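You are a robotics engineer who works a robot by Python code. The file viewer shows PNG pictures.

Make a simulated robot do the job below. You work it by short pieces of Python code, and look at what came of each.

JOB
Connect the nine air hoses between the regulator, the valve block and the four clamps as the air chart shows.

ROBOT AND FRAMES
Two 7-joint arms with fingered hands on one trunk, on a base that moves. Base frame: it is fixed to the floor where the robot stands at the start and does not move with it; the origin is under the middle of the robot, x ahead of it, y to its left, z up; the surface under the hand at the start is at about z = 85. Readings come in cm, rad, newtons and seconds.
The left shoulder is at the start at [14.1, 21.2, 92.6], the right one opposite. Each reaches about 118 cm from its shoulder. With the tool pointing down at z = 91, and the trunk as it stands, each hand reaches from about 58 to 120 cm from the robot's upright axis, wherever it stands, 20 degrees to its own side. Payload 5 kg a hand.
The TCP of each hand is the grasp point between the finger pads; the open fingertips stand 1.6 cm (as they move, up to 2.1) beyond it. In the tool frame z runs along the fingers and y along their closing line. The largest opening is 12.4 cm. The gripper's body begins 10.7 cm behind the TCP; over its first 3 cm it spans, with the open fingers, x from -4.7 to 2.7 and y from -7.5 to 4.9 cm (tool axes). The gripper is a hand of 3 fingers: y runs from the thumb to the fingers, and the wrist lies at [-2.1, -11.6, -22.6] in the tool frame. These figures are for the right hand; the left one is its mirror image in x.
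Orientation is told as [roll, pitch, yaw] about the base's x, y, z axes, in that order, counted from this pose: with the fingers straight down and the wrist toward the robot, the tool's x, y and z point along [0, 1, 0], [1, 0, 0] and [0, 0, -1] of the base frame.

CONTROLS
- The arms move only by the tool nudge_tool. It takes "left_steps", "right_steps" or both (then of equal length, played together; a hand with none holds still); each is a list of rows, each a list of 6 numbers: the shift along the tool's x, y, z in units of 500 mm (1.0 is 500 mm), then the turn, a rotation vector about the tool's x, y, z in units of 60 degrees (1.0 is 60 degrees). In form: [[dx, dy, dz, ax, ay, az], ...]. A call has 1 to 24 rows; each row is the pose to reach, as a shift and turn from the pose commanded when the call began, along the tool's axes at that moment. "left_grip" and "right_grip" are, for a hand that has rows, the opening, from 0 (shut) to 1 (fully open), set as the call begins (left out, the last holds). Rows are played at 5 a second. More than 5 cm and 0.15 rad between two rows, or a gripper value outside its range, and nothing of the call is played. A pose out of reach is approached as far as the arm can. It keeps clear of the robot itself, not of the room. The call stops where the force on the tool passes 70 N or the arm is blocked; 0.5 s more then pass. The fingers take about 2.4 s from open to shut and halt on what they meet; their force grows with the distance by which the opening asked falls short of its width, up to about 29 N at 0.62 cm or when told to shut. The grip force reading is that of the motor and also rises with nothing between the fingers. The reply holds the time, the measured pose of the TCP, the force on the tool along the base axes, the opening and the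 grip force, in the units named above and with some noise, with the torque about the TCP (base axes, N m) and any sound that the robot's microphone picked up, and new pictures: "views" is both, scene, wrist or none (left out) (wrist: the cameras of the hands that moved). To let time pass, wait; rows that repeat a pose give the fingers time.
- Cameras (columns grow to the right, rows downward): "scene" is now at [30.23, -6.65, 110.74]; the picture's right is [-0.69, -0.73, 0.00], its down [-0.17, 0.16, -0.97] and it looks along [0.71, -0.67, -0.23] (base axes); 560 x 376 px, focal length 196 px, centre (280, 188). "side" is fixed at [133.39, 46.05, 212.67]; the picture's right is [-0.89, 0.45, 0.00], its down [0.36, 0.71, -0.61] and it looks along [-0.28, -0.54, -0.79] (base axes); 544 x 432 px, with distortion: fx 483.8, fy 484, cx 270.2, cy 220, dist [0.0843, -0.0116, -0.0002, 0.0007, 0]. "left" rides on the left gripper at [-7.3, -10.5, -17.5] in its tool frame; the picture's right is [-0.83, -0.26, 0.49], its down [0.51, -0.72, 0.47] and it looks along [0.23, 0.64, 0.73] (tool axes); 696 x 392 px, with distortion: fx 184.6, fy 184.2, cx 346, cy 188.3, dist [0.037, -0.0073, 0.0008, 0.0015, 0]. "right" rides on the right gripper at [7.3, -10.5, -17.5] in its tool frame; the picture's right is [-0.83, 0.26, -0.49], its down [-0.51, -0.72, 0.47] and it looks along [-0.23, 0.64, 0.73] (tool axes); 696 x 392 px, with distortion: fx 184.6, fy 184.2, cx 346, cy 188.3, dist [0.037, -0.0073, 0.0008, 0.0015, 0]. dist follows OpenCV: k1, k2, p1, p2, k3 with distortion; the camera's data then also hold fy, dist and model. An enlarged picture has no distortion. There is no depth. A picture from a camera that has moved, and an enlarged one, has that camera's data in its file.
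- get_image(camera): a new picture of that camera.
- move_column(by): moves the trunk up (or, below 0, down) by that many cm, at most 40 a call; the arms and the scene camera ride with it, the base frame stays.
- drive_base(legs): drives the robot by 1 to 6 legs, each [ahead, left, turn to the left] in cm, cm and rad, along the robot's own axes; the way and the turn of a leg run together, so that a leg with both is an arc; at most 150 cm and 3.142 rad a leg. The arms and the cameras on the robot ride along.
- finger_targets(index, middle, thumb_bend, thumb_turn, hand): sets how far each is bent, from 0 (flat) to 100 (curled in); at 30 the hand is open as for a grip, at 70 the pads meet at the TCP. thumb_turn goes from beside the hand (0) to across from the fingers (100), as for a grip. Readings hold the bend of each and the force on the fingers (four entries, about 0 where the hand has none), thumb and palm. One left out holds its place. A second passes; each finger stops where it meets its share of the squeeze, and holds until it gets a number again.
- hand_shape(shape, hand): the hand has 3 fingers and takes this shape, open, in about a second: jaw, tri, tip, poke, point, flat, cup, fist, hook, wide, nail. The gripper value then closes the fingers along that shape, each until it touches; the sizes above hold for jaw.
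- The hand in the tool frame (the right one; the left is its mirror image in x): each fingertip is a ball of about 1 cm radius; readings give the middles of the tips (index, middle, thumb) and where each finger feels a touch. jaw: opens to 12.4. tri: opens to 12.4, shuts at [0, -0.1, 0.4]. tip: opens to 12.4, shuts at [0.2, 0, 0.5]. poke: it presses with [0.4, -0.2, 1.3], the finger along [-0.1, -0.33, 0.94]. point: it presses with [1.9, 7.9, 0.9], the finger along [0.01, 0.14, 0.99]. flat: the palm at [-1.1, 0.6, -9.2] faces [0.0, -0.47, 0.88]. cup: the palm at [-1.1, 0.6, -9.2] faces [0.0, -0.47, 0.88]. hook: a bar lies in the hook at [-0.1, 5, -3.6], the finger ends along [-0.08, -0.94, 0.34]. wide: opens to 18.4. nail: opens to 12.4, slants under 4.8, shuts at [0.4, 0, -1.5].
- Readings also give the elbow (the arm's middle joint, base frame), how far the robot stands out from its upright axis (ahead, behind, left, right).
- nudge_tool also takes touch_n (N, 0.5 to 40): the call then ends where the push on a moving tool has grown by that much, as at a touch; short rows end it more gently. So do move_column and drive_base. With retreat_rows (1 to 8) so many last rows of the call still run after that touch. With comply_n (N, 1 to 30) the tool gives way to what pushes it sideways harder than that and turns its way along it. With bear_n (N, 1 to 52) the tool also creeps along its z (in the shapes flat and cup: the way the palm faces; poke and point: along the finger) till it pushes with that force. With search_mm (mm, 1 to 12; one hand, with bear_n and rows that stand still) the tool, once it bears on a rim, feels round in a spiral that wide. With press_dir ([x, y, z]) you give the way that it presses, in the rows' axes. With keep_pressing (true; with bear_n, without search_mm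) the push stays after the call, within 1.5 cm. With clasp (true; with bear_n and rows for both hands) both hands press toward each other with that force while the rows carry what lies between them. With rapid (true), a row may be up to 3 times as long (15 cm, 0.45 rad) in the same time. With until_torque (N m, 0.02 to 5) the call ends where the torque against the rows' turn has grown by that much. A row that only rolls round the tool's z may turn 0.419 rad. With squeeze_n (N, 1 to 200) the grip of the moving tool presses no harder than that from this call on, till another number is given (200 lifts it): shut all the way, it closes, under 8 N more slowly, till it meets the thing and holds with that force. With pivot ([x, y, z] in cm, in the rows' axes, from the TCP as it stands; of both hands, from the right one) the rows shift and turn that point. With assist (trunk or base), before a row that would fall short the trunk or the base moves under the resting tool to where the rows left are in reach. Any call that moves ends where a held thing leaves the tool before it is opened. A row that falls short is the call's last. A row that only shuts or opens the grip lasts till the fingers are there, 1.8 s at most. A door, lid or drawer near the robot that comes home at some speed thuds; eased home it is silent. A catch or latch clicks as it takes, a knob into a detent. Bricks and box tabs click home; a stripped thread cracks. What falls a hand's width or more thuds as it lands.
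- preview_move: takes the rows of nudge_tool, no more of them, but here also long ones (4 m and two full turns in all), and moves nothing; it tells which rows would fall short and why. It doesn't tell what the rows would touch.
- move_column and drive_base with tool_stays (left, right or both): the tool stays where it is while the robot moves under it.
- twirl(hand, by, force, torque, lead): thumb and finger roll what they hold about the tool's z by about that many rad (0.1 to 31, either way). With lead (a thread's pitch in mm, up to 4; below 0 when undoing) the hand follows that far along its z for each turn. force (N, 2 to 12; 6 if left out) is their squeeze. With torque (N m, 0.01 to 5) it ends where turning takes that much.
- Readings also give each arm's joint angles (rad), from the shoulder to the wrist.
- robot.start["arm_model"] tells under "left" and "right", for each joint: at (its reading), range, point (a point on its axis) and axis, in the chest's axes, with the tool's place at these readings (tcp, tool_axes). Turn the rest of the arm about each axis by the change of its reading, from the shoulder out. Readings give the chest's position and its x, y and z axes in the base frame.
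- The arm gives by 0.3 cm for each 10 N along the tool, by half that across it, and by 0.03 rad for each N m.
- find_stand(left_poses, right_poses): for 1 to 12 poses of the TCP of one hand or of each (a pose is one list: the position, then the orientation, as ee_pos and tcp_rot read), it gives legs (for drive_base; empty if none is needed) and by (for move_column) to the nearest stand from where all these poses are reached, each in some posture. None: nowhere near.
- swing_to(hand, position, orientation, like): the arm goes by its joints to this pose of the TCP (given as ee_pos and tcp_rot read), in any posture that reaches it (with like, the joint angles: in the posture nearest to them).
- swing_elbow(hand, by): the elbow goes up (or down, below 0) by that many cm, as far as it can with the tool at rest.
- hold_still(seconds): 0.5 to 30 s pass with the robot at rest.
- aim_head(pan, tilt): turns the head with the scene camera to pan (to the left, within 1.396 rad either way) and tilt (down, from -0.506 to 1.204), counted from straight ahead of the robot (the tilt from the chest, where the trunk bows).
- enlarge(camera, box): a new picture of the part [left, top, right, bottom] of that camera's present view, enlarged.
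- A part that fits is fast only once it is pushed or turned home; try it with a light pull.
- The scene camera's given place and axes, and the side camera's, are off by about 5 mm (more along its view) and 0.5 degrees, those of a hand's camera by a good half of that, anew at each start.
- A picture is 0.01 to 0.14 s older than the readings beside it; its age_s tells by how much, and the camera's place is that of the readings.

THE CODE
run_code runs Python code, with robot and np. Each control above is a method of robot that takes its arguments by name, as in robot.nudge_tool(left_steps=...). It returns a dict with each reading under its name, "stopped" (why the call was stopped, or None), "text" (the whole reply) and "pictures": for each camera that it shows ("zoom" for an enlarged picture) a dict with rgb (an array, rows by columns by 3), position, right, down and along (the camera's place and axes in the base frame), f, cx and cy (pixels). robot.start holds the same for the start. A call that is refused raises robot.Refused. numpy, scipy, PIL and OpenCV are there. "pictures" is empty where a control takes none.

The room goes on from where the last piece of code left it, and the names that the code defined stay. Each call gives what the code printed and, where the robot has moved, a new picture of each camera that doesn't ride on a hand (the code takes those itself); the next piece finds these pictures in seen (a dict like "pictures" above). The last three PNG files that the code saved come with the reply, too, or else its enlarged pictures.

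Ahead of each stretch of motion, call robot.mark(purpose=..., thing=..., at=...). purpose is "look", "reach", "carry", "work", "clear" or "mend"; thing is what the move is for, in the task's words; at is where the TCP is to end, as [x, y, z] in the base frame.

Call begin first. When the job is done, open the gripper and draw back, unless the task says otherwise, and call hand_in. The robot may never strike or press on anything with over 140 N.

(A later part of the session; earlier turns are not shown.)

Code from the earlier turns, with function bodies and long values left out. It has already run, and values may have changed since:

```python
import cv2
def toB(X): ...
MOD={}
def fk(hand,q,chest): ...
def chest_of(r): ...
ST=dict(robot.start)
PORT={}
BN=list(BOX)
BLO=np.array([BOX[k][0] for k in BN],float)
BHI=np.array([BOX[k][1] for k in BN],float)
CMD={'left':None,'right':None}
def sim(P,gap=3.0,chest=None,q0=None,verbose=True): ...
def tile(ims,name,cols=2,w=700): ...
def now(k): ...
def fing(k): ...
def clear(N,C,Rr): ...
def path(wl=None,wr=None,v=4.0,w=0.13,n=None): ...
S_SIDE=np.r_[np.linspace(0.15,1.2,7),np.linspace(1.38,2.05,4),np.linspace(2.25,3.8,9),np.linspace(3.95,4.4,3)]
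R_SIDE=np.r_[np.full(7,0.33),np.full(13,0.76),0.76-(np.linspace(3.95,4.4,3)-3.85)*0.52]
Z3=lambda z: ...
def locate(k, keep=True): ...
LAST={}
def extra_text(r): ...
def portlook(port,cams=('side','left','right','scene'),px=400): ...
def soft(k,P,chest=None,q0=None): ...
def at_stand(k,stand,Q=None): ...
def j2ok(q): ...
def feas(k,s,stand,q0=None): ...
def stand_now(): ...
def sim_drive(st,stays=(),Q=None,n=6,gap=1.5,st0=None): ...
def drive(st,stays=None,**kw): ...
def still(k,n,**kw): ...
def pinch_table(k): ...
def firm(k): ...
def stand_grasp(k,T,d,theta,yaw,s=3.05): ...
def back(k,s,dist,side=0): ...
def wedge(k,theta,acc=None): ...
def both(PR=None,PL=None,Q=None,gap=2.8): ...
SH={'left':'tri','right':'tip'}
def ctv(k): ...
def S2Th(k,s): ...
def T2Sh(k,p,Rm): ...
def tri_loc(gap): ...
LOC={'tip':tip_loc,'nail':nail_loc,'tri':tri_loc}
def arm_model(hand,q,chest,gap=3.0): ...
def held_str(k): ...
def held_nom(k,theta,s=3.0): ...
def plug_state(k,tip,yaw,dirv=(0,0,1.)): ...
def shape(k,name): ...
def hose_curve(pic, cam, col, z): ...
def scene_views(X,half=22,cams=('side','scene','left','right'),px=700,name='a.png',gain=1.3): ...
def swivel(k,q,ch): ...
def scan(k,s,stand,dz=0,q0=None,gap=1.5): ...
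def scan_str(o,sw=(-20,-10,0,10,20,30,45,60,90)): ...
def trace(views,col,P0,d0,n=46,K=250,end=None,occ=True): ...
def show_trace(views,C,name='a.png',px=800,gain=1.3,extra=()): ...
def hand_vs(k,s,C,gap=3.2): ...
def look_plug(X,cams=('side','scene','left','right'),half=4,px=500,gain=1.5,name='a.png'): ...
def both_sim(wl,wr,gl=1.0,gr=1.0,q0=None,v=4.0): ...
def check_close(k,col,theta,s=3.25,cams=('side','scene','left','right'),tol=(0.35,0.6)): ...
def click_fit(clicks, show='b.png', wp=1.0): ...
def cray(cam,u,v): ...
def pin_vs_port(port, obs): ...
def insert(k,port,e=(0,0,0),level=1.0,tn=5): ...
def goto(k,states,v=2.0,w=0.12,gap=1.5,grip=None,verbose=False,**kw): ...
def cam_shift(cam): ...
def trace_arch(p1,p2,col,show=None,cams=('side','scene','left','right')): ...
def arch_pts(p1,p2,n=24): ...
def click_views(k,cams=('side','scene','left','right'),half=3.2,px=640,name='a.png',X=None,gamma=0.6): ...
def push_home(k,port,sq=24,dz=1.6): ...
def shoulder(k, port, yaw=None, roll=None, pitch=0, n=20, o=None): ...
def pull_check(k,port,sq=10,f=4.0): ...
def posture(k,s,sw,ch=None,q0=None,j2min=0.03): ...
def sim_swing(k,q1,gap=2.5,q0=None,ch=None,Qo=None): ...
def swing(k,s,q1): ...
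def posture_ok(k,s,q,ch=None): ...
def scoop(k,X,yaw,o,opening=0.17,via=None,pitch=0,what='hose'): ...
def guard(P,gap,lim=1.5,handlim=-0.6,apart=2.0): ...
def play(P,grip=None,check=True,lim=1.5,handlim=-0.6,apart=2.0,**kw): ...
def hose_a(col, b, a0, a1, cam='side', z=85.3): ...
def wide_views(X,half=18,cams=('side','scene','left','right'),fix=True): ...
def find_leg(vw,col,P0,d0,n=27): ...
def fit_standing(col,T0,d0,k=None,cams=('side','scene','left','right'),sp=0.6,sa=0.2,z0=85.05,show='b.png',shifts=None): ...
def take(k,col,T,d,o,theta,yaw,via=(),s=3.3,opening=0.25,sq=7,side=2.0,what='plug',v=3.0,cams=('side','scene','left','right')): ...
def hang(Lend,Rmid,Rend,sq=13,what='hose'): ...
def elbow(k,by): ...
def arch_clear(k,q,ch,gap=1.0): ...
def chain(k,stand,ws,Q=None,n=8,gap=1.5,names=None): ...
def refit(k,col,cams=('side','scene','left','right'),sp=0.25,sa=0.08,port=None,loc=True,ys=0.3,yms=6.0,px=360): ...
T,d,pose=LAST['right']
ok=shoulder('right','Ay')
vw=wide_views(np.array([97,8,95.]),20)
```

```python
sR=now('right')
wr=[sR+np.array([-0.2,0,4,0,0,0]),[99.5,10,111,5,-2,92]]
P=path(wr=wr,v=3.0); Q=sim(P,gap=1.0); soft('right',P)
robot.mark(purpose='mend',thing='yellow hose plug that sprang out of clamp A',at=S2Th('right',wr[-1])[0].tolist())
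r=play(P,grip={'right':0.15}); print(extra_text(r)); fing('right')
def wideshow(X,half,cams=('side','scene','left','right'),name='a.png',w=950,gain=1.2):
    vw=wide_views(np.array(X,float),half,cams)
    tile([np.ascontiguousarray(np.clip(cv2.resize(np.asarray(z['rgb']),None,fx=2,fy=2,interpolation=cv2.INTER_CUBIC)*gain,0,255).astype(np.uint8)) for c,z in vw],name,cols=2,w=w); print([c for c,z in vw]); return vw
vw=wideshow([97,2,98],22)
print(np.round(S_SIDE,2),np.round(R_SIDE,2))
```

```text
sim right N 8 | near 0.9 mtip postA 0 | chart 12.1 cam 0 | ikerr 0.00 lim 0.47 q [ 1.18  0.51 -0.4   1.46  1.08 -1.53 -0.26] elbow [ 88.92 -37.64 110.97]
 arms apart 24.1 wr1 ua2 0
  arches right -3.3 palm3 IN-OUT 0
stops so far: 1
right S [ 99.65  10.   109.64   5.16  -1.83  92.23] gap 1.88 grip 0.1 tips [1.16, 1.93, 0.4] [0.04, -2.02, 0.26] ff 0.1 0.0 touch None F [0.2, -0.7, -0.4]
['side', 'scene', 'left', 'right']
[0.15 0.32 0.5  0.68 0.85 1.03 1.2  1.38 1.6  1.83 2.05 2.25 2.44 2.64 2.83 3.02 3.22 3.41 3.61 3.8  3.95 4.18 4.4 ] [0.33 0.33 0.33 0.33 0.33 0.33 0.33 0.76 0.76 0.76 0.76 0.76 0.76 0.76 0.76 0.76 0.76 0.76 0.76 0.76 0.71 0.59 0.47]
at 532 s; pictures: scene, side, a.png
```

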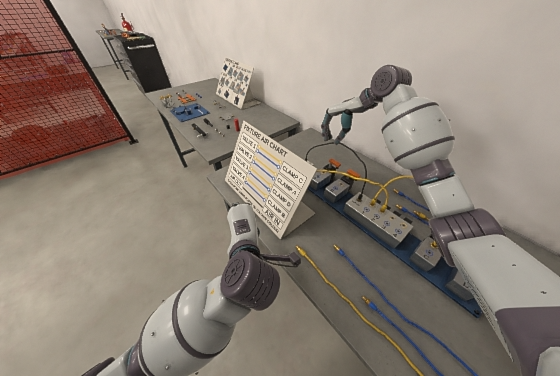

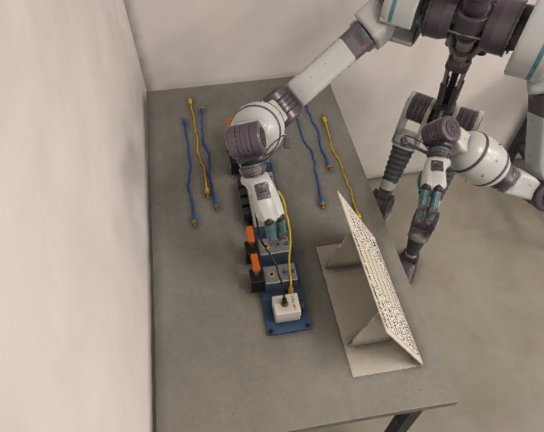

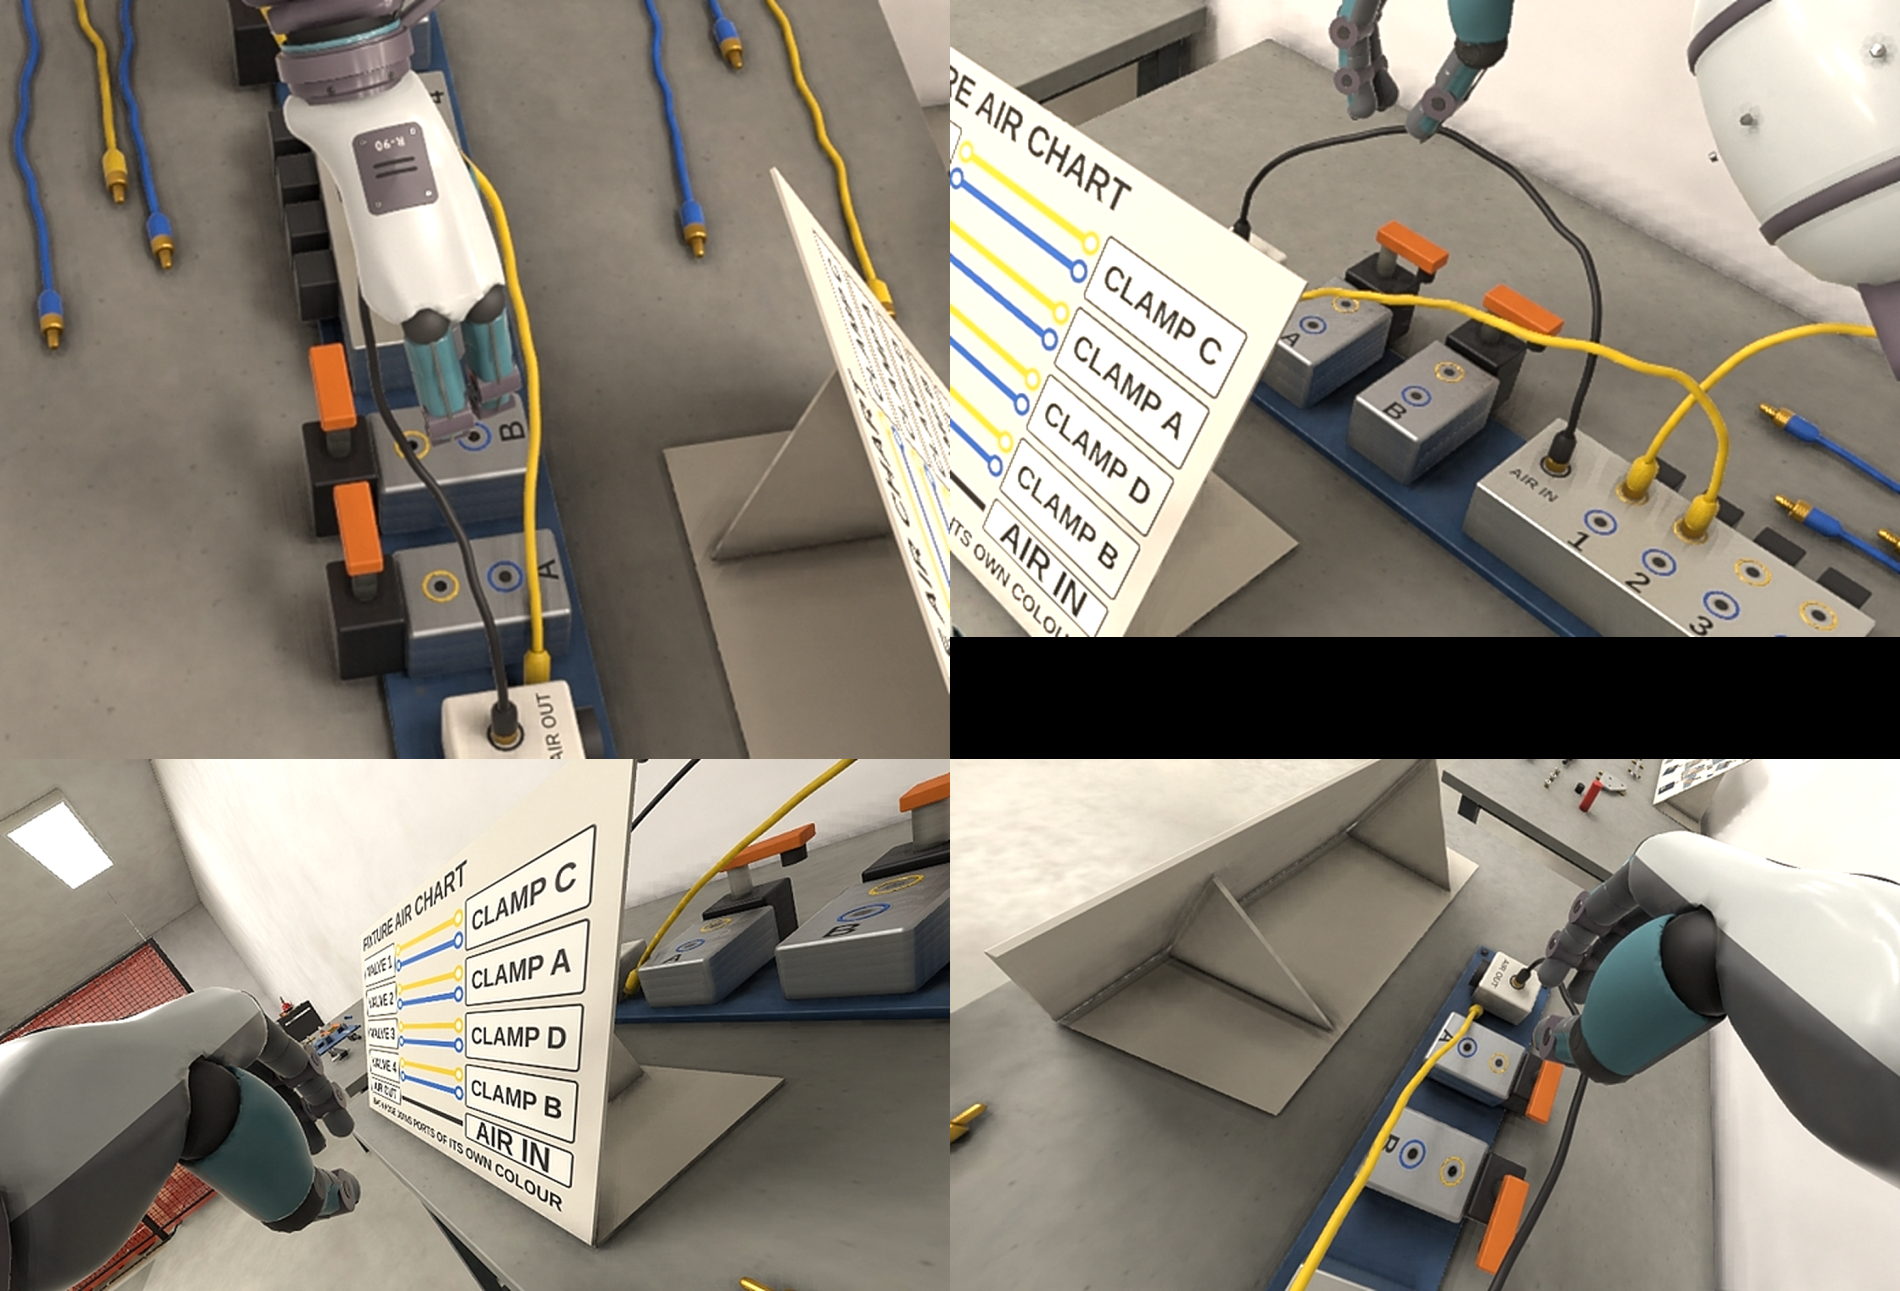

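```python
CMD['right']=None
C=trace(vw,'y',PORT['2y']+Z3(3.25),np.array([0,0,1.]),n=48,K=400); show_trace(vw,C,name='a.png'); print(np.round(C[::2],1))
```

```text
[[100.5 -18.   94.4]
 [100.4 -18.2  96.4]
 [100.2 -18.   98.3]
 [ 99.8 -17.4 100.2]
 [ 99.1 -16.6 101.9]
 [ 98.2 -15.6 103.4]
 [ 97.2 -14.3 104.4]
 [ 96.3 -12.5 104.7]
 [ 95.9 -10.6 104.4]
 [ 95.2  -8.7 104.2]
 [ 94.5  -6.8 103.9]
 [ 94.2  -4.9 103.7]
 [ 94.1  -2.9 103.3]
 [ 94.2  -1.  102.7]
 [ 94.1   0.8 102.1]
 [ 94.    2.7 101.2]
 [ 94.    4.4 100.3]
 [ 94.3   6.1  99.2]
 [ 94.7   7.7  98. ]
 [ 95.1   9.2  96.8]
 [ 95.4  10.7  95.5]
 [ 95.6  12.1  94.1]
 [ 95.7  13.5  92.7]
 [ 95.7  14.8  91.2]
 [ 95.8  16.1  89.7]]
at 532 s; pictures: a.png
```

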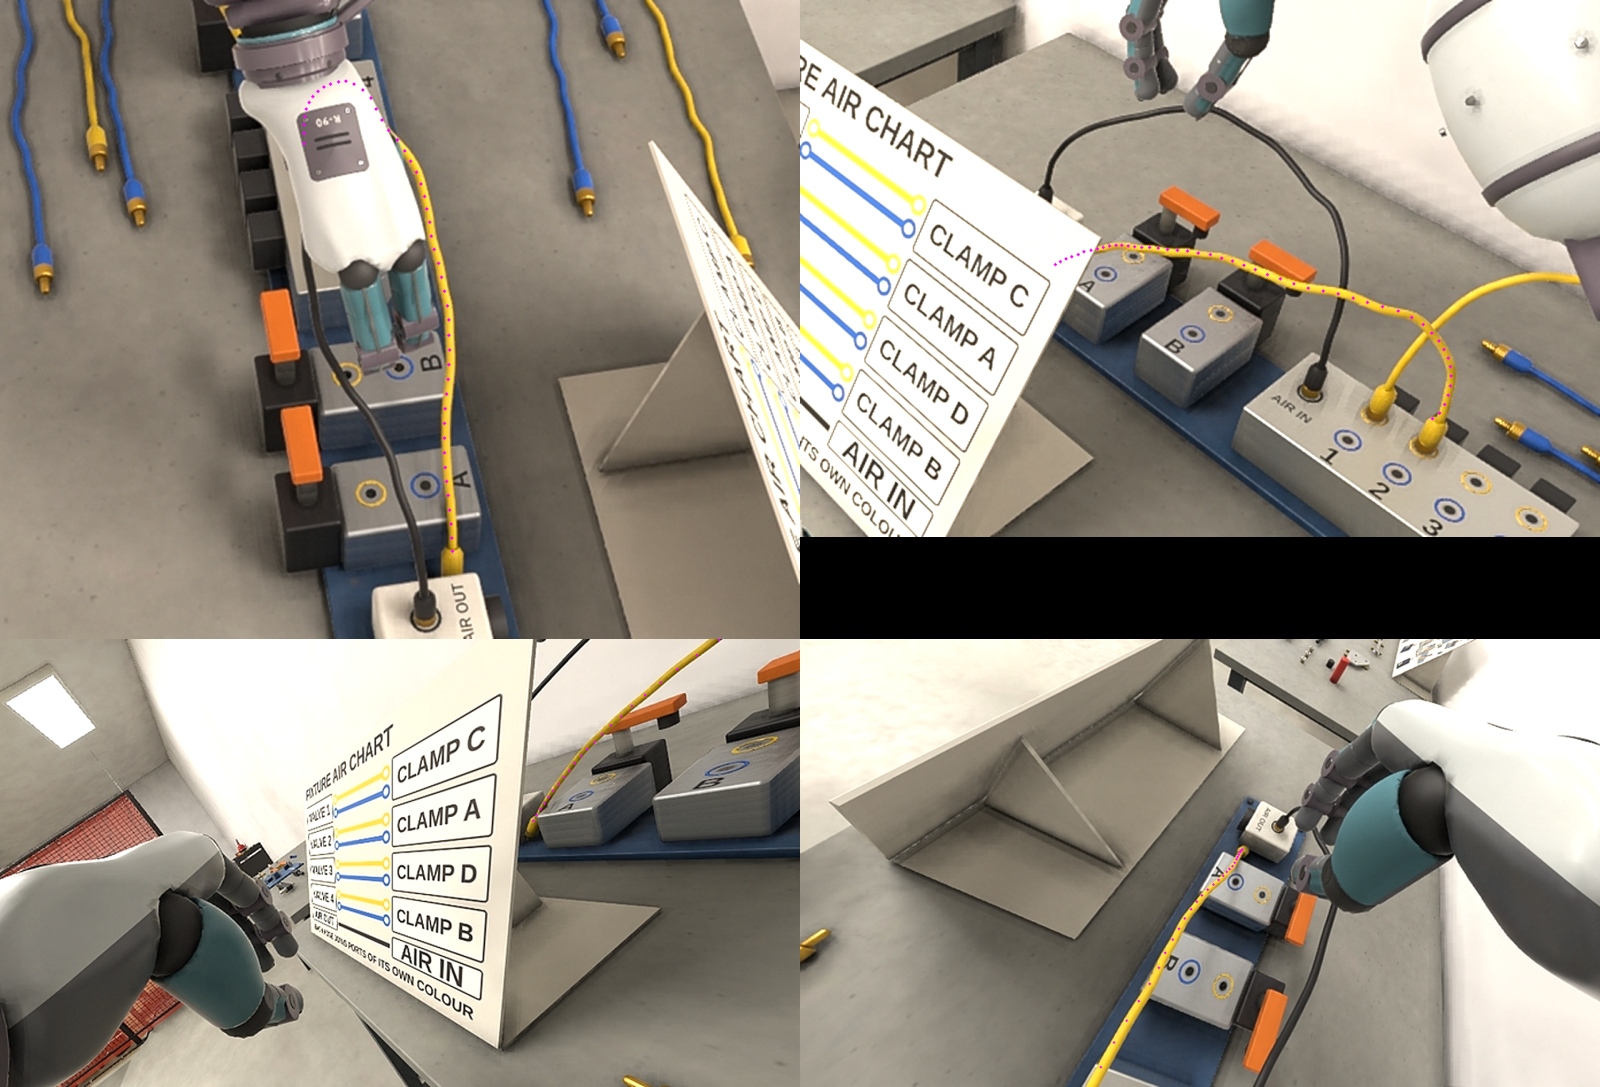

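```python
HY=C.copy()
print([(x[0],np.round(x[1],1).tolist(),x[2]) for x in LOC['tri'](1.5)])
print([(x[0],np.round(x[1],1).tolist(),x[2]) for x in LOC['nail'](1.5)])
print(dict(zip(BN,zip(BLO.round(1).tolist(),BHI.round(1).tolist()))))
print(MOD['right']['rng'])
```

```text
[('tip', [1.2, 1.6, 0.6], 0.87), ('ttip', [0.0, -1.7, 0.4], 1.0), ('DIP', [1.2, 2.5, -1.1], 0.95), ('tIP', [0.0, -3.1, -1.8], 1.15), ('tdist', [0.0, -2.5, -0.7], 1.0), ('imid', [1.2, 3.4, -2.4], 0.95), ('PIP', [1.2, 4.2, -3.7], 1.15), ('MCP', [1.2, 3.6, -9.2], 1.4), ('prox', [1.2, 4.0, -6.5], 1.15), ('tprox', [0.0, -3.8, -3.5], 1.1), ('tMCP', [0.0, -4.5, -5.3], 1.5), ('mPIP', [-1.6, 4.2, -3.7], 1.15), ('mDIP', [-1.3, 2.5, -1.1], 0.95), ('mmid', [-1.4, 3.4, -2.4], 0.95), ('mtip', [-1.2, 1.6, 0.6], 0.87), ('mMCP', [-2.2, 3.6, -9.2], 1.4), ('mprox', [-1.9, 4.0, -6.5], 1.15), ('palm1', [-0.7, 2.0, -10.5], 3.0), ('thenar', [0.4, -4.6, -9.0], 2.4), ('palm2', [-1.0, -1.0, -12.5], 3.6), ('palm3', [-1.0, -4.5, -13.5], 3.8), ('flange', [-2.1, -7.2, -16.8], 4.5), ('cam', [7.6, -11.4, -18.5], 2.0), ('stalk', [3.5, -9.5, -17.5], 1.0)]
[('tip', [0.5, 1.6, -1.4], 0.87), ('ttip', [0.3, -2.0, -1.6], 1.0), ('DIP', [0.5, 3.5, -1.7], 0.95), ('tIP', [0.2, -4.4, -2.2], 1.15), ('tdist', [0.2, -3.2, -1.9], 1.0), ('imid', [0.6, 4.6, -2.8], 0.95), ('PIP', [0.6, 5.8, -4.0], 1.15), ('MCP', [1.2, 3.6, -9.2], 1.4), ('prox', [0.9, 4.6, -6.5], 1.15), ('tprox', [0.1, -4.6, -3.8], 1.1), ('tMCP', [0.0, -4.7, -5.6], 1.5), ('mPIP', [-1.9, 3.6, -3.9], 1.15), ('mDIP', [-1.5, -0.2, -3.7], 1.0), ('mmid', [-1.7, 1.7, -3.8], 0.95), ('mtip', [-1.2, -0.4, -5.6], 0.87), ('mMCP', [-2.2, 3.6, -9.2], 1.4), ('mprox', [-2.0, 3.6, -6.5], 1.1), ('palm1', [-0.7, 2.0, -10.5], 3.0), ('thenar', [0.4, -4.6, -9.0], 2.4), ('palm2', [-1.0, -1.0, -12.5], 3.6),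 ('palm3', [-1.0, -4.5, -13.5], 3.8), ('flange', [-2.1, -7.2, -16.8], 4.5), ('cam', [7.6, -11.4, -18.5], 2.0), ('stalk', [3.5, -9.5, -17.5], 1.0)]
{'table': ([60.0, -87.5, 80.0], [137.0, 52.0, 85.0]), 'plate': ([92.1, -54.7, 85.0], [104.4, 27.5, 85.9]), 'valve': ([93.4, -29.0, 85.0], [103.0, -6.6, 91.1]), 'sol': ([103.0, -28.0, 85.0], [105.6, -12.2, 90.6]), 'reg': ([93.4, 18.5, 85.0], [101.6, 24.4, 91.2]), 'wallR': ([-100.0, -120.0, 0.0], [200.0, -95.3, 250.0]), 'wallB': ([138.0, -120.0, 0.0], [160.0, 200.0, 250.0]), 'chartbase': ([65.0, 0.2, 85.0], [84.6, 42.0, 85.6]), 'blkA': ([93.4, 8.6, 85.0], [103.0, 14.4, 91.1]), 'postA': ([103.0, 9.1, 85.0], [107.2, 13.7, 92.0]), 'rodA': ([104.2, 10.8, 92.0], [105.8, 12.2, 95.3]), 'armA': ([104.0, 6.6, 95.0], [106.0, 12.2, 96.4]), 'blkB': ([93.4, -1.5, 85.0], [103.0, 4.4, 91.1]), 'postB': ([103.0, -0.9, 85.0], [107.2, 3.7, 92.0]), 'rodB': ([104.2, 0.8, 92.0], [105.8, 2.2, 95.3]), 'armB': ([104.0, -3.4, 95.0], [106.0, 2.2, 96.4]), 'blkC': ([93.4, -40.0, 85.0], [103.0, -34.2, 91.1]), 'postC': ([103.0, -39.4, 85.0], [107.2, -34.8, 92.0]), 'rodC': ([104.2, -37.8, 92.0], [105.8, -36.3, 95.3]), 'armC': ([104.0, -41.9, 95.0], [106.0, -36.3, 96.4]), 'blkD': ([93.4, -51.0, 85.0], [103.0, -45.2, 91.1]), 'postD': ([103.0, -50.4, 85.0], [107.2, -45.8, 92.0]), 'rodD': ([104.2, -48.8, 92.0], [105.8, -47.3, 95.3]), 'armD': ([104.0, -53.0, 95.0], [106.0, -47.4, 96.4])}
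[[-1.15  2.97]
 [-0.4   2.57]
 [-2.57  2.57]
 [ 0.03  2.51]
 [-2.86  2.86]
 [-2.01  2.01]
 [-3.    3.  ]]
at 532 s; pictures: none, as the robot has not moved
```

```python
def hand_sph(k,s,gap):
    p,Rm=S2Th(k,np.array(s,float)); sx=1 if k=='right' else -1; hl=LOC[SH[k]](gap)
    N=[x[0] for x in hl]+['wr']; C=[p+Rm@np.array([sx*x[1][0],x[1][1],x[1][2]]) for x in hl]+[p+Rm@np.array([-2.1*sx,-11.6,-22.6])]
    return N,toB(np.array(C)),np.array([x[2] for x in hl]+[6.5]),np.stack([toB(Rm[:,i]) for i in range(3)],1)
def hard(N,C,Rr):
    pad=np.zeros((5,3))+np.array([50,-40,200.]); return clear(['-']*5+N,np.r_[pad,C],np.r_[np.zeros(5),Rr])
from scipy.interpolate import interp1d
Hd=interp1d(np.arange(len(HY)),HY,axis=0)(np.arange(0,48.01,0.25))
res=[]
for i in (45,44,43,42,41,40):
    X=HY[i]; t=HY[i-1]-HY[i+1]; t/=np.linalg.norm(t)
    for yaw in range(0,111,10):
        for pitch in range(-50,31,10):
            for roll in range(-30,61,10):
                s=np.r_[X,roll,pitch,yaw]; N,Cc,Rr,Ax=hand_sph('right',s,1.6)
                ym=np.degrees(np.arcsin(Ax[:,1]@t)); ph=np.degrees(np.arctan2(Ax[:,0]@t,-Ax[:,2]@t))
                if abs(ym)>25 or abs(ph)>45: continue
                h,c=hard(N,Cc,Rr)
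                if h[0]<0.2 or c[0]<3.5: continue
                m=np.array([n not in('tip','ttip','mtip','DIP','mDIP','tdist') for n in N])
                D=(np.linalg.norm(Cc[m][:,None]-Hd[None],axis=2).min(1)-Rr[m]-0.33); j=np.argmin(D)
                res.append((48-i,yaw,pitch,roll,round(ym),round(ph),h[0],c[0],round(float(D[j]),1),np.array(N)[m][j]))
print(len(res))
for x in sorted([r_ for r_ in res if r_[8]>-0.6],key=lambda x:(x[0],x[1]))[:120]: print(*x)
```

```text
604
4 20 10 10 -22 -32 0.2 4.5 1.2 tIP
5 0 20 10 -16 -37 0.7 6.8 1.6 tIP
5 0 20 20 -16 -27 0.5 5.8 1.4 tIP
5 0 20 30 -16 -17 0.4 4.4 1.2 tIP
5 0 30 10 -23 -39 0.5 10.8 1.4 tIP
5 0 30 20 -23 -29 0.3 9.7 1.1 tIP
5 0 30 30 -23 -19 0.2 8.2 0.9 tIP
5 10 10 10 -16 -35 0.9 3.6 1.5 tIP
5 10 20 10 -23 -38 0.7 7.8 1.3 tIP
5 10 20 20 -23 -28 0.5 7.4 1.0 tIP
5 10 20 30 -23 -18 0.4 6.8 0.8 tIP
5 10 20 40 -23 -8 0.2 6.7 -0.3 flange
5 20 -30 60 7 19 0.2 6.8 0.7 palm2
5 20 -20 60 0 20 0.7 6.4 0.5 palm2
5 20 -10 60 -8 19 0.7 6.3 -0.4 wr
5 20 10 10 -23 -34 0.9 4.8 1.2 tIP
5 20 10 20 -23 -24 0.7 5.2 0.9 tIP
5 20 10 30 -23 -14 0.6 5.7 0.5 tMCP
5 30 -30 50 2 14 0.3 6.8 -0.4 palm2
5 30 -20 60 -6 24 0.4 9.6 -0.2 wr
5 30 0 30 -22 -10 0.8 4.6 -0.2 thenar
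5 70 -20 30 -22 17 0.7 11.0 0.4 wr
5 70 -20 40 -22 27 0.7 14.6 1.0 tIP
5 80 -20 20 -24 14 0.7 10.6 0.3 thenar
5 80 -20 30 -24 24 0.7 14.0 0.9 tIP
5 80 -20 40 -24 34 0.7 17.5 1.1 tIP
5 90 -30 -30 -14 -28 0.3 4.6 0.4 palm3
5 90 -30 10 -14 12 0.3 12.7 -0.2 wr
5 90 -30 30 -14 32 0.3 18.4 1.4 cam
5 90 -20 10 -24 12 0.7 10.4 0.2 thenar
5 90 -20 20 -24 22 0.7 13.5 0.9 tIP
5 90 -20 30 -24 32 0.7 16.9 1.1 tIP
5 90 -20 40 -24 42 0.7 19.7 1.3 tIP
5 100 -30 0 -14 9 0.3 13.4 -0.2 stalk
5 100 -30 20 -14 29 0.3 17.9 1.4 cam
5 100 -30 30 -14 39 0.3 18.7 1.7 tIP
5 100 -20 -30 -23 -21 0.7 5.0 -0.5 flange
5 100 -20 0 -23 9 0.7 10.8 -0.1 thenar
5 100 -20 10 -23 19 0.7 13.4 0.9 tIP
5 100 -20 20 -23 29 0.7 16.4 1.1 tIP
5 100 -20 30 -23 39 0.7 18.7 1.3 tIP
5 110 -30 -10 -12 6 0.3 14.0 -0.2 wr
5 110 -30 10 -12 26 0.3 16.6 1.3 cam
5 110 -30 20 -12 36 0.3 17.9 1.7 tIP
5 110 -20 -10 -21 7 0.7 12.0 -0.4 thenar
5 110 -20 0 -21 17 0.7 13.8 1.0 tIP
5 110 -20 10 -21 27 0.7 16.0 1.2 tIP
5 110 -20 20 -21 37 0.7 17.4 1.4 tIP
6 0 20 10 -16 -40 1.4 7.1 1.5 tIP
6 0 20 20 -16 -30 1.2 6.1 1.3 tIP
6 0 20 30 -16 -20 1.0 4.7 1.1 tIP
6 0 30 10 -22 -42 1.2 11.1 1.3 tIP
6 0 30 20 -22 -32 1.0 10.0 1.1 tIP
6 0 30 30 -22 -22 0.9 8.5 0.9 tIP
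6 0 30 40 -22 -12 0.7 7.3 0.1 palm3
6 10 -30 60 11 13 1.0 3.5 -0.2 palm1
6 10 10 10 -17 -38 1.6 4.0 1.4 tIP
6 10 10 20 -17 -28 1.4 3.6 1.2 tIP
6 10 20 10 -23 -41 1.4 8.1 1.2 tIP
6 10 20 20 -23 -31 1.2 7.6 1.0 tIP
6 10 20 30 -23 -21 1.0 7.0 0.7 tIP
6 10 20 40 -23 -11 0.9 7.0 -0.0 palm3
6 20 -30 60 5 17 0.8 7.0 0.4 palm2
6 20 -20 60 -2 18 1.3 6.5 0.2 palm2
6 20 10 10 -24 -37 1.6 5.1 1.1 tIP
6 20 10 20 -24 -27 1.4 5.4 0.8 tIP
6 20 10 30 -24 -17 1.2 6.1 0.5 tMCP
6 30 0 30 -24 -12 1.5 4.8 -0.2 tMCP
6 80 -50 -30 3 -35 0.5 4.3 1.6 palm2
6 80 -50 -20 3 -25 0.5 6.2 -0.3 palm2
6 80 -40 -20 -7 -25 0.7 4.7 -0.0 palm2
6 90 -50 -30 3 -28 0.5 7.8 0.1 palm2
6 90 -40 -30 -7 -28 0.7 6.5 0.3 palm2
6 90 -40 20 -7 22 0.3 17.5 -0.2 cam
6 90 -30 -30 -17 -27 1.0 4.9 0.5 palm3
6 90 -30 10 -17 13 1.0 12.8 -0.2 wr
6 90 -30 20 -17 23 1.0 15.5 -0.5 cam
6 90 -30 30 -17 33 1.0 18.5 1.3 cam
6 90 -30 40 -17 43 0.3 19.3 1.8 tIP
6 100 -40 10 -6 20 0.7 16.5 0.1 cam
6 100 -40 20 -6 30 0.3 17.8 1.3 cam
6 100 -30 0 -16 10 1.0 13.5 -0.1 stalk
6 100 -30 20 -16 30 1.0 17.5 1.4 cam
6 100 -30 30 -16 40 1.0 18.3 1.8 tIP
6 110 -40 0 -4 17 0.7 15.6 0.9 cam
6 110 -40 10 -4 27 0.7 17.0 1.8 cam
6 110 -40 20 -4 37 0.7 17.7 2.1 imid
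6 110 -30 -10 -14 7 1.0 13.6 -0.4 stalk
6 110 -30 10 -14 27 1.0 16.3 1.2 cam
6 110 -30 20 -14 37 1.0 17.5 1.8 tIP
6 110 -20 -10 -24 8 1.4 12.1 -0.3 thenar
6 110 -20 0 -24 18 1.4 13.9 1.1 tIP
6 110 -20 10 -24 28 1.4 15.6 1.3 tIP
6 110 -20 20 -24 38 1.4 17.1 1.5 tIP
7 0 10 10 -12 -37 2.3 3.5 1.7 tIP
7 0 20 10 -19 -39 2.1 7.5 1.5 tIP
7 0 20 20 -19 -29 1.9 6.4 1.2 tIP
7 0 20 30 -19 -19 1.7 5.1 1.0 tIP
7 0 20 40 -19 -9 1.6 4.5 -0.3 palm3
7 10 -30 60 9 15 1.7 3.7 -0.5 palm2
7 10 10 10 -19 -37 2.3 4.4 1.4 tIP
7 10 10 20 -19 -27 2.1 3.9 1.1 tIP
7 10 10 30 -19 -17 1.9 3.8 0.9 tIP
7 20 -30 60 3 20 1.3 7.3 -0.0 palm2
7 20 -20 60 -4 20 2.0 6.7 -0.2 palm2
7 20 0 30 -19 -13 2.2 3.7 0.5 palm3
7 60 -20 50 -23 32 0.5 15.4 0.3 wr
7 70 -40 -10 -6 -19 1.4 3.5 -0.1 palm2
7 80 -50 -30 4 -32 1.2 4.3 1.7 palm2
7 80 -50 -20 4 -22 1.2 6.4 -0.2 palm2
7 80 -40 -20 -6 -22 1.4 4.9 0.2 palm2
7 80 -30 30 -16 28 1.7 15.7 -0.0 cam
7 80 -30 40 -16 38 0.4 18.9 0.8 cam
7 90 -50 -30 4 -25 1.2 7.9 0.1 palm2
7 90 -40 -30 -6 -25 1.4 6.7 0.4 palm2
7 90 -30 -30 -16 -25 1.7 5.2 0.6 palm3
7 90 -30 10 -16 15 1.7 12.9 -0.0 wr
7 90 -30 20 -16 25 1.7 15.6 0.1 cam
7 90 -30 30 -16 35 1.7 18.2 1.3 cam
7 100 -40 10 -5 22 1.4 16.1 -0.4 cam
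at 532 s; pictures: none, as the robot has not moved
```

```python
for i in (46,45,44,43):
  for (roll,pitch,yaw) in ((18,-22,92),(10,-22,100),(15,-28,95),(15,-15,95)):
    X=HY[i]; t=HY[i-1]-HY[i+1]; t/=np.linalg.norm(t); s=np.r_[X,roll,pitch,yaw]; N,Cc,Rr,Ax=hand_sph('right',s,1.3)
    ym=np.degrees(np.arcsin(Ax[:,1]@t)); ph=np.degrees(np.arctan2(Ax[:,0]@t,-Ax[:,2]@t)); h,c=hard(N,Cc,Rr)
    D=(np.linalg.norm(Cc[:,None]-Hd[None],axis=2).min(1)-Rr-0.33)
    print(48-i,np.round(s,1),'ym %.0f ph %.0f'%(ym,ph),h,c[0],{n:round(float(x),1) for n,x in zip(N,D) if x<0.8})
s=np.r_[HY[44],18,-22,92]
o=scan('right',s,stand_now(),q0=np.array(ST['right_joint angles']))
for x in o[::2]: print(round(x[0]),x[1],round(x[2],2),np.round(x[3],2),np.round(toB(fk('right',x[3],chest_of(ST))[2][3])),arch_clear('right',x[3],chest_of(ST),1.3))
print(swivel('right',np.array(ST['right_joint angles']),chest_of(ST)))
```

```text
2 [ 95.7  14.8  91.2  18.  -22.   92. ] ym -19 ph 20 (-1.0, 'ttip', 'blkA') 13.9 {'tip': 0.5, 'ttip': 0.5, 'mtip': 0.3, 'cam': -0.0}
2 [ 95.7  14.8  91.2  10.  -22.  100. ] ym -19 ph 18 (-1.0, 'ttip', 'blkA') 13.9 {'tip': 0.5, 'ttip': 0.5, 'mtip': 0.3, 'cam': -0.5}
2 [ 95.7  14.8  91.2  15.  -28.   95. ] ym -13 ph 19 (-1.0, 'ttip', 'blkA') 15.2 {'tip': 0.5, 'ttip': 0.5, 'mtip': 0.3, 'cam': -1.6}
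2 [ 95.7  14.8  91.2  15.  -15.   95. ] ym -26 ph 20 (-1.0, 'ttip', 'blkA') 12.7 {'tip': 0.5, 'ttip': 0.4, 'tIP': 0.6, 'tdist': 0.6, 'mtip': 0.2}
3 [ 95.7  14.2  92.   18.  -22.   92. ] ym -19 ph 20 (-0.8, 'ttip', 'blkA') 13.8 {'tip': 0.5, 'ttip': 0.5, 'mtip': 0.3, 'cam': 0.6}
3 [ 95.7  14.2  92.   10.  -22.  100. ] ym -19 ph 18 (-0.8, 'ttip', 'blkA') 13.8 {'tip': 0.5, 'ttip': 0.5, 'mtip': 0.3, 'cam': 0.1}
3 [ 95.7  14.2  92.   15.  -28.   95. ] ym -13 ph 19 (-1.0, 'ttip', 'blkA') 15.1 {'tip': 0.5, 'ttip': 0.5, 'mtip': 0.3, 'cam': -1.5}
3 [ 95.7  14.2  92.   15.  -15.   95. ] ym -26 ph 20 (-0.6, 'ttip', 'blkA') 12.6 {'tip': 0.5, 'ttip': 0.4, 'tIP': 0.6, 'tdist': 0.6, 'mtip': 0.2}
4 [ 95.7  13.5  92.7  18.  -22.   92. ] ym -19 ph 20 (-0.1, 'ttip', 'blkA') 13.8 {'tip': 0.5, 'ttip': 0.5, 'tdist': 0.8, 'mtip': 0.3}
4 [ 95.7  13.5  92.7  10.  -22.  100. ] ym -19 ph 18 (-0.1, 'ttip', 'blkA') 13.8 {'tip': 0.5, 'ttip': 0.5, 'tdist': 0.8, 'mtip': 0.3, 'cam': 0.7}
4 [ 95.7  13.5  92.7  15.  -28.   95. ] ym -13 ph 19 (-0.3, 'ttip', 'blkA') 15.0 {'tip': 0.5, 'ttip': 0.5, 'mtip': 0.3, 'cam': -1.0}
4 [ 95.7  13.5  92.7  15.  -15.   95. ] ym -26 ph 20 (0.1, 'ttip', 'blkA') 12.6 {'tip': 0.5, 'ttip': 0.4, 'tIP': 0.5, 'tdist': 0.5, 'mtip': 0.2}
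5 [ 95.7  12.8  93.5  18.  -22.   92. ] ym -22 ph 21 (0.7, 'ttip', 'blkA') 13.8 {'tip': 0.5, 'ttip': 0.4, 'tdist': 0.7, 'mtip': 0.3}
5 [ 95.7  12.8  93.5  10.  -22.  100. ] ym -21 ph 19 (0.7, 'ttip', 'blkA') 13.8 {'tip': 0.5, 'ttip': 0.4, 'tdist': 0.7, 'mtip': 0.3}
5 [ 95.7  12.8  93.5  15.  -28.   95. ] ym -16 ph 20 (0.5, 'ttip', 'blkA') 15.0 {'tip': 0.5, 'ttip': 0.5, 'mtip': 0.3, 'cam': -0.4}
5 [ 95.7  12.8  93.5  15.  -15.   95. ] ym -29 ph 21 (0.9, 'ttip', 'blkA') 12.6 {'tip': 0.5, 'ttip': 0.3, 'tIP': 0.5, 'tdist': 0.4, 'mtip': 0.2}
-61 1.9 0.01 [ 1.2  -0.39  1.09  1.33  0.11 -1.78 -1.32] [ 62. -12. 109.] IN-OUT:-2.0 flange
-50 3.7 0.07 [ 1.1  -0.33  0.91  1.33  0.27 -1.76 -1.2 ] [ 62. -15. 105.] IN-OUT:-2.0 flange
-39 5.8 0.15 [ 1.02 -0.25  0.73  1.33  0.44 -1.72 -1.08] [ 64. -19. 102.] IN-OUT:-2.0 flange
-27 8.2 0.24 [ 0.94 -0.16  0.55  1.33  0.61 -1.65 -0.97] [ 66. -22.  99.] IN-OUT:-2.0 flange
-15 10.7 0.35 [ 0.89 -0.05  0.38  1.33  0.77 -1.57 -0.87] [ 68. -27.  97.] 1y-Cy:1.1 fa14, IN-OUT:-2.0 flange
-3 13.0 0.47 [ 0.85  0.07  0.2   1.33  0.93 -1.47 -0.78] [ 71. -31.  96.] 1y-Cy:-0.4 fa14, IN-OUT:-2.0 flange
9 13.8 0.6 [ 0.84  0.2   0.03  1.33  1.09 -1.35 -0.71] [ 75. -35.  97.] 1y-Cy:-1.7 fa14, IN-OUT:-2.0 flange
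22 13.8 0.73 [ 0.85  0.33 -0.15  1.33  1.24 -1.22 -0.65] [ 79. -39.  98.] 1y-Cy:-2.5 fa14, IN-OUT:-2.0 flange
34 13.8 0.85 [ 0.88  0.45 -0.33  1.33  1.39 -1.09 -0.61] [ 82. -42. 100.] 1y-Cy:-3.0 fa14, IN-OUT:-2.0 flange
45 13.8 0.96 [ 0.93  0.56 -0.52  1.33  1.54 -0.96 -0.6 ] [ 86. -45. 103.] 1y-Cy:-3.6 fa14, IN-OUT:-2.0 flange
56 13.8 1.05 [ 1.01  0.65 -0.72  1.33  1.68 -0.84 -0.6 ] [ 89. -46. 107.] 1y-Cy:-4.3 fa14, IN-OUT:-2.0 flange
66 13.8 1.02 [ 1.11  0.72 -0.92  1.33  1.84 -0.74 -0.63] [ 91. -47. 111.] 1y-Cy:-4.7 fa14, IN-OUT:-2.0 flange
75 13.8 0.86 [ 1.21  0.77 -1.11  1.33  2.   -0.64 -0.68] [ 93. -47. 114.] 1y-Cy:-4.6 fa14, IN-OUT:-2.0 flange
83 13.8 0.69 [ 1.32  0.8  -1.3   1.33  2.17 -0.57 -0.76] [ 94. -47. 117.] 1y-Cy:-4.0 fa14, IN-OUT:-2.0 flange
90 13.8 0.51 [ 1.43  0.81 -1.48  1.33  2.35 -0.5  -0.86] [ 95. -46. 120.] 1y-Cy:-3.2 fa14, IN-OUT:-2.0 flange
97 13.8 0.32 [ 1.53  0.81 -1.64  1.33  2.55 -0.46 -0.98] [ 96. -46. 123.] 1y-Cy:-2.3 fa14, IN-OUT:-2.0 flange
102 13.8 0.11 [ 1.61  0.8  -1.79  1.33  2.75 -0.43 -1.12] [ 96. -45. 125.] 1y-Cy:-1.4 fa14, IN-OUT:-2.0 flange
35.82880940689485
at 532 s; pictures: none, as the robot has not moved
```

```python
o=np.array([-0.25,0.15,0.05])
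g=np.r_[HY[43]-o,14,-17,95]
pre=g+np.array([2.4,0.2,0.4,-7,2,0])
wr=[[98.3,12.2,103,2,-8,94],pre]
P=path(wr=wr,v=3.0); Q=sim(P,gap=1.9); soft('right',P)
worst=99
for p,Rm in P['right']:
    N,Cc,Rr,Ax=hand_sph('right',T2Sh('right',p,Rm),1.9); D=(np.linalg.norm(Cc[:,None]-Hd[None],axis=2).min(1)-Rr-0.33); print(round(D.min(),1),N[np.argmin(D)],end='; ')
robot.mark(purpose='mend',thing='yellow hose above its loose plug',at=S2Th('right',g)[0].tolist())
r=play(P); print(extra_text(r)); fing('right')
pose,dx=locate('right',keep=False); dxs=cam_shift('scene')
vw=wide_views(HY[43],7,('side','scene','left','right'))
for cam,z in vw:
    if cam=='right': z['position']=z['position']+dx
    if cam=='scene': z['position']=z['position']+dxs
C=trace(vw,'y',HY[36],(HY[37]-HY[35])/2,n=12,K=400); show_trace(vw,C,name='a.png',extra=[HY[43][None]]); print(np.round(C,2))
```

```text
sim right N 7 | near 2.0 mtip blkA 6 | chart 11.3 cam 4 | ikerr 0.00 lim 0.51 q [ 0.92  0.45 -0.34  1.38  1.16 -1.17 -0.57] elbow [ 83.21 -41.06 101.58]
 arms apart 24.0 wr1 ua2 6
  arches right -3.2 flange IN-OUT 6
9.5 ttip; 7.8 ttip; 5.5 ttip; 3.4 ttip; 1.9 ttip; 1.3 tip; 0.9 tip; stops so far: 1
right S [ 98.25  12.73  93.68   7.1  -14.95  94.64] gap 1.88 grip 0.0 tips [1.16, 1.93, 0.4] [0.04, -2.02, 0.26] ff 0.0 0.0 touch None F [-0.1, -0.4, 0.9]
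right ports ['By', 'Bb', 'Ab'] shift [-0.09  0.18 -0.1 ] | vs cmd [-0.38 -0.01 -0.08]
scene ports ['By', 'Bb', 'Ab', '4b', '3y', '3b', '2b', '1b'] shift [-0.1   0.51 -0.12]
[[94.68  7.65 98.02]
 [94.65  8.45 97.41]
 [94.39  9.19 96.8 ]
 [93.94  9.96 96.33]
 [93.49 10.66 95.79]
 [93.1  11.34 95.17]
 [92.9  11.98 94.42]
 [92.94 12.65 93.68]
 [93.22 13.32 92.99]
 [93.53 13.91 92.25]
 [93.85 14.5  91.51]
 [94.17 15.09 90.77]
 [94.49 15.68 90.02]]
at 534 s; pictures: scene, side, a.png
```

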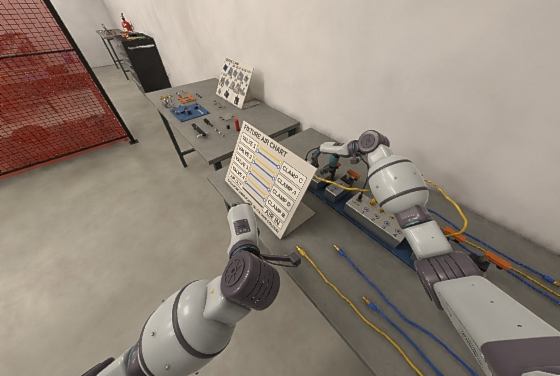

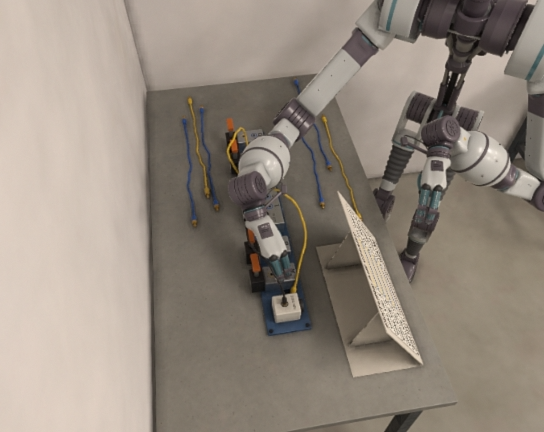

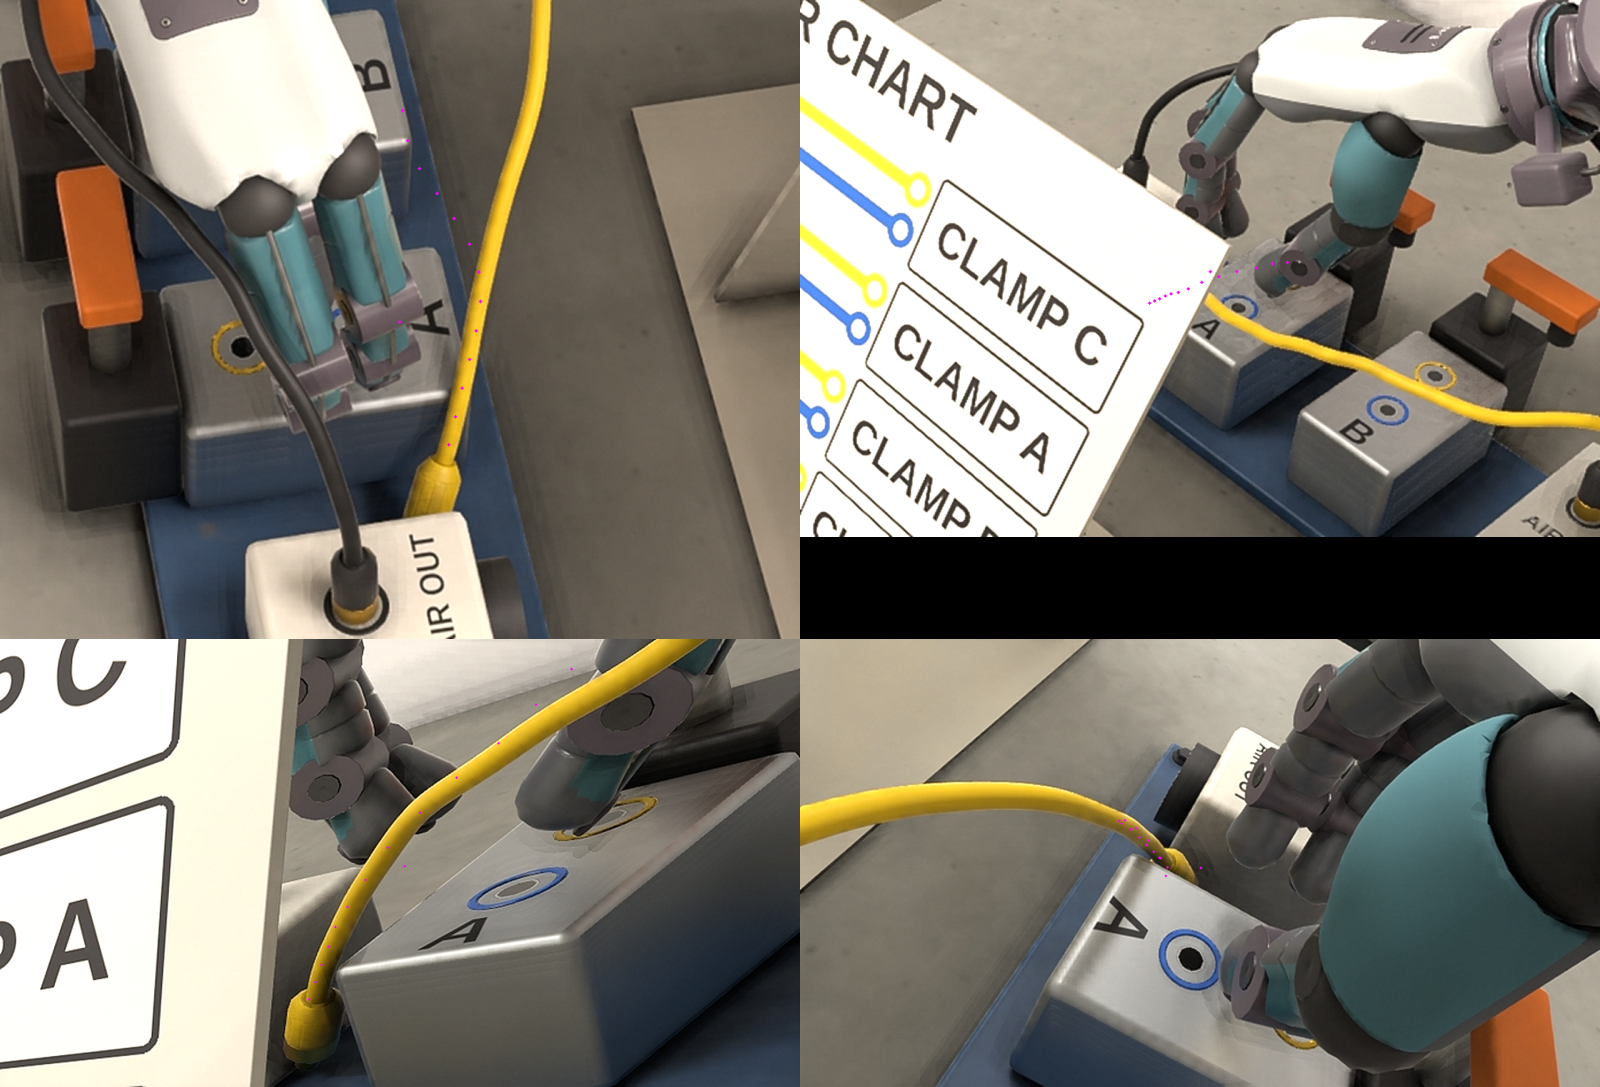

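```python
def views_fixed(X,half,cams=('side','scene','left','right'),hands=('right',)):
    sh={}
    for h_ in hands:
        if h_ in cams: sh[h_]=locate(h_,keep=False)[1]
    if 'scene' in cams: sh['scene']=cam_shift('scene')
    vw=wide_views(np.array(X,float),half,cams)
    for cam,z in vw:
        if cam in sh: z['position']=z['position']+sh[cam]
    return vw
vw=views_fixed([94,0,97],22)
C=trace(vw,'y',np.array([94.5,15.7,90.0]),np.array([-0.32,-0.59,0.74]),n=47,K=500,end=PORT['2y']+Z3(3.25)); show_trace(vw,C,name='a.png'); print(np.round(C[::2],1))
N,Cc,Rr=arm_model('right',np.array(ST['right_joint angles']),chest_of(ST),1.9); D=(np.linalg.norm(Cc[:,None]-C[None],axis=2).min(1)-Rr-0.33); print({n:round(float(x),1) for n,x in zip(N,D) if x<3})
```

```text
right ports ['By', 'Bb', 'Ab'] shift [-0.09  0.18 -0.1 ] | vs cmd [-0.38 -0.01 -0.08]
scene ports ['By', 'Bb', 'Ab', '4b', '3y', '3b', '2b', '1b'] shift [-0.1   0.51 -0.12]
[[ 94.5  15.7  90. ]
 [ 93.9  14.5  91.5]
 [ 93.3  13.3  92.9]
 [ 92.6  12.   94.3]
 [ 92.   10.5  95.5]
 [ 91.1   9.1  96.6]
 [ 90.3   7.5  97.4]
 [ 89.6   5.8  98.2]
 [ 89.2   4.   99. ]
 [ 89.2   2.1  99.8]
 [ 89.3   0.3 100.4]
 [ 89.5  -1.7 100.8]
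 [ 89.9  -3.6 100.9]
 [ 90.4  -5.6 100.9]
 [ 91.2  -7.4 101.1]
 [ 92.5  -8.8 101.3]
 [ 93.8 -10.4 101.3]
 [ 95.2 -11.8 101.5]
 [ 96.6 -13.2 101.9]
 [ 97.8 -14.7 101.8]
 [ 98.9 -16.2 101. ]
 [ 99.8 -17.4  99.7]
 [100.5 -17.9  97.9]
 [100.6 -18.2  96. ]]
{'tip': 2.5, 'fa14': -2.3, 'fa19': -1.4}
at 534 s; pictures: a.png
```

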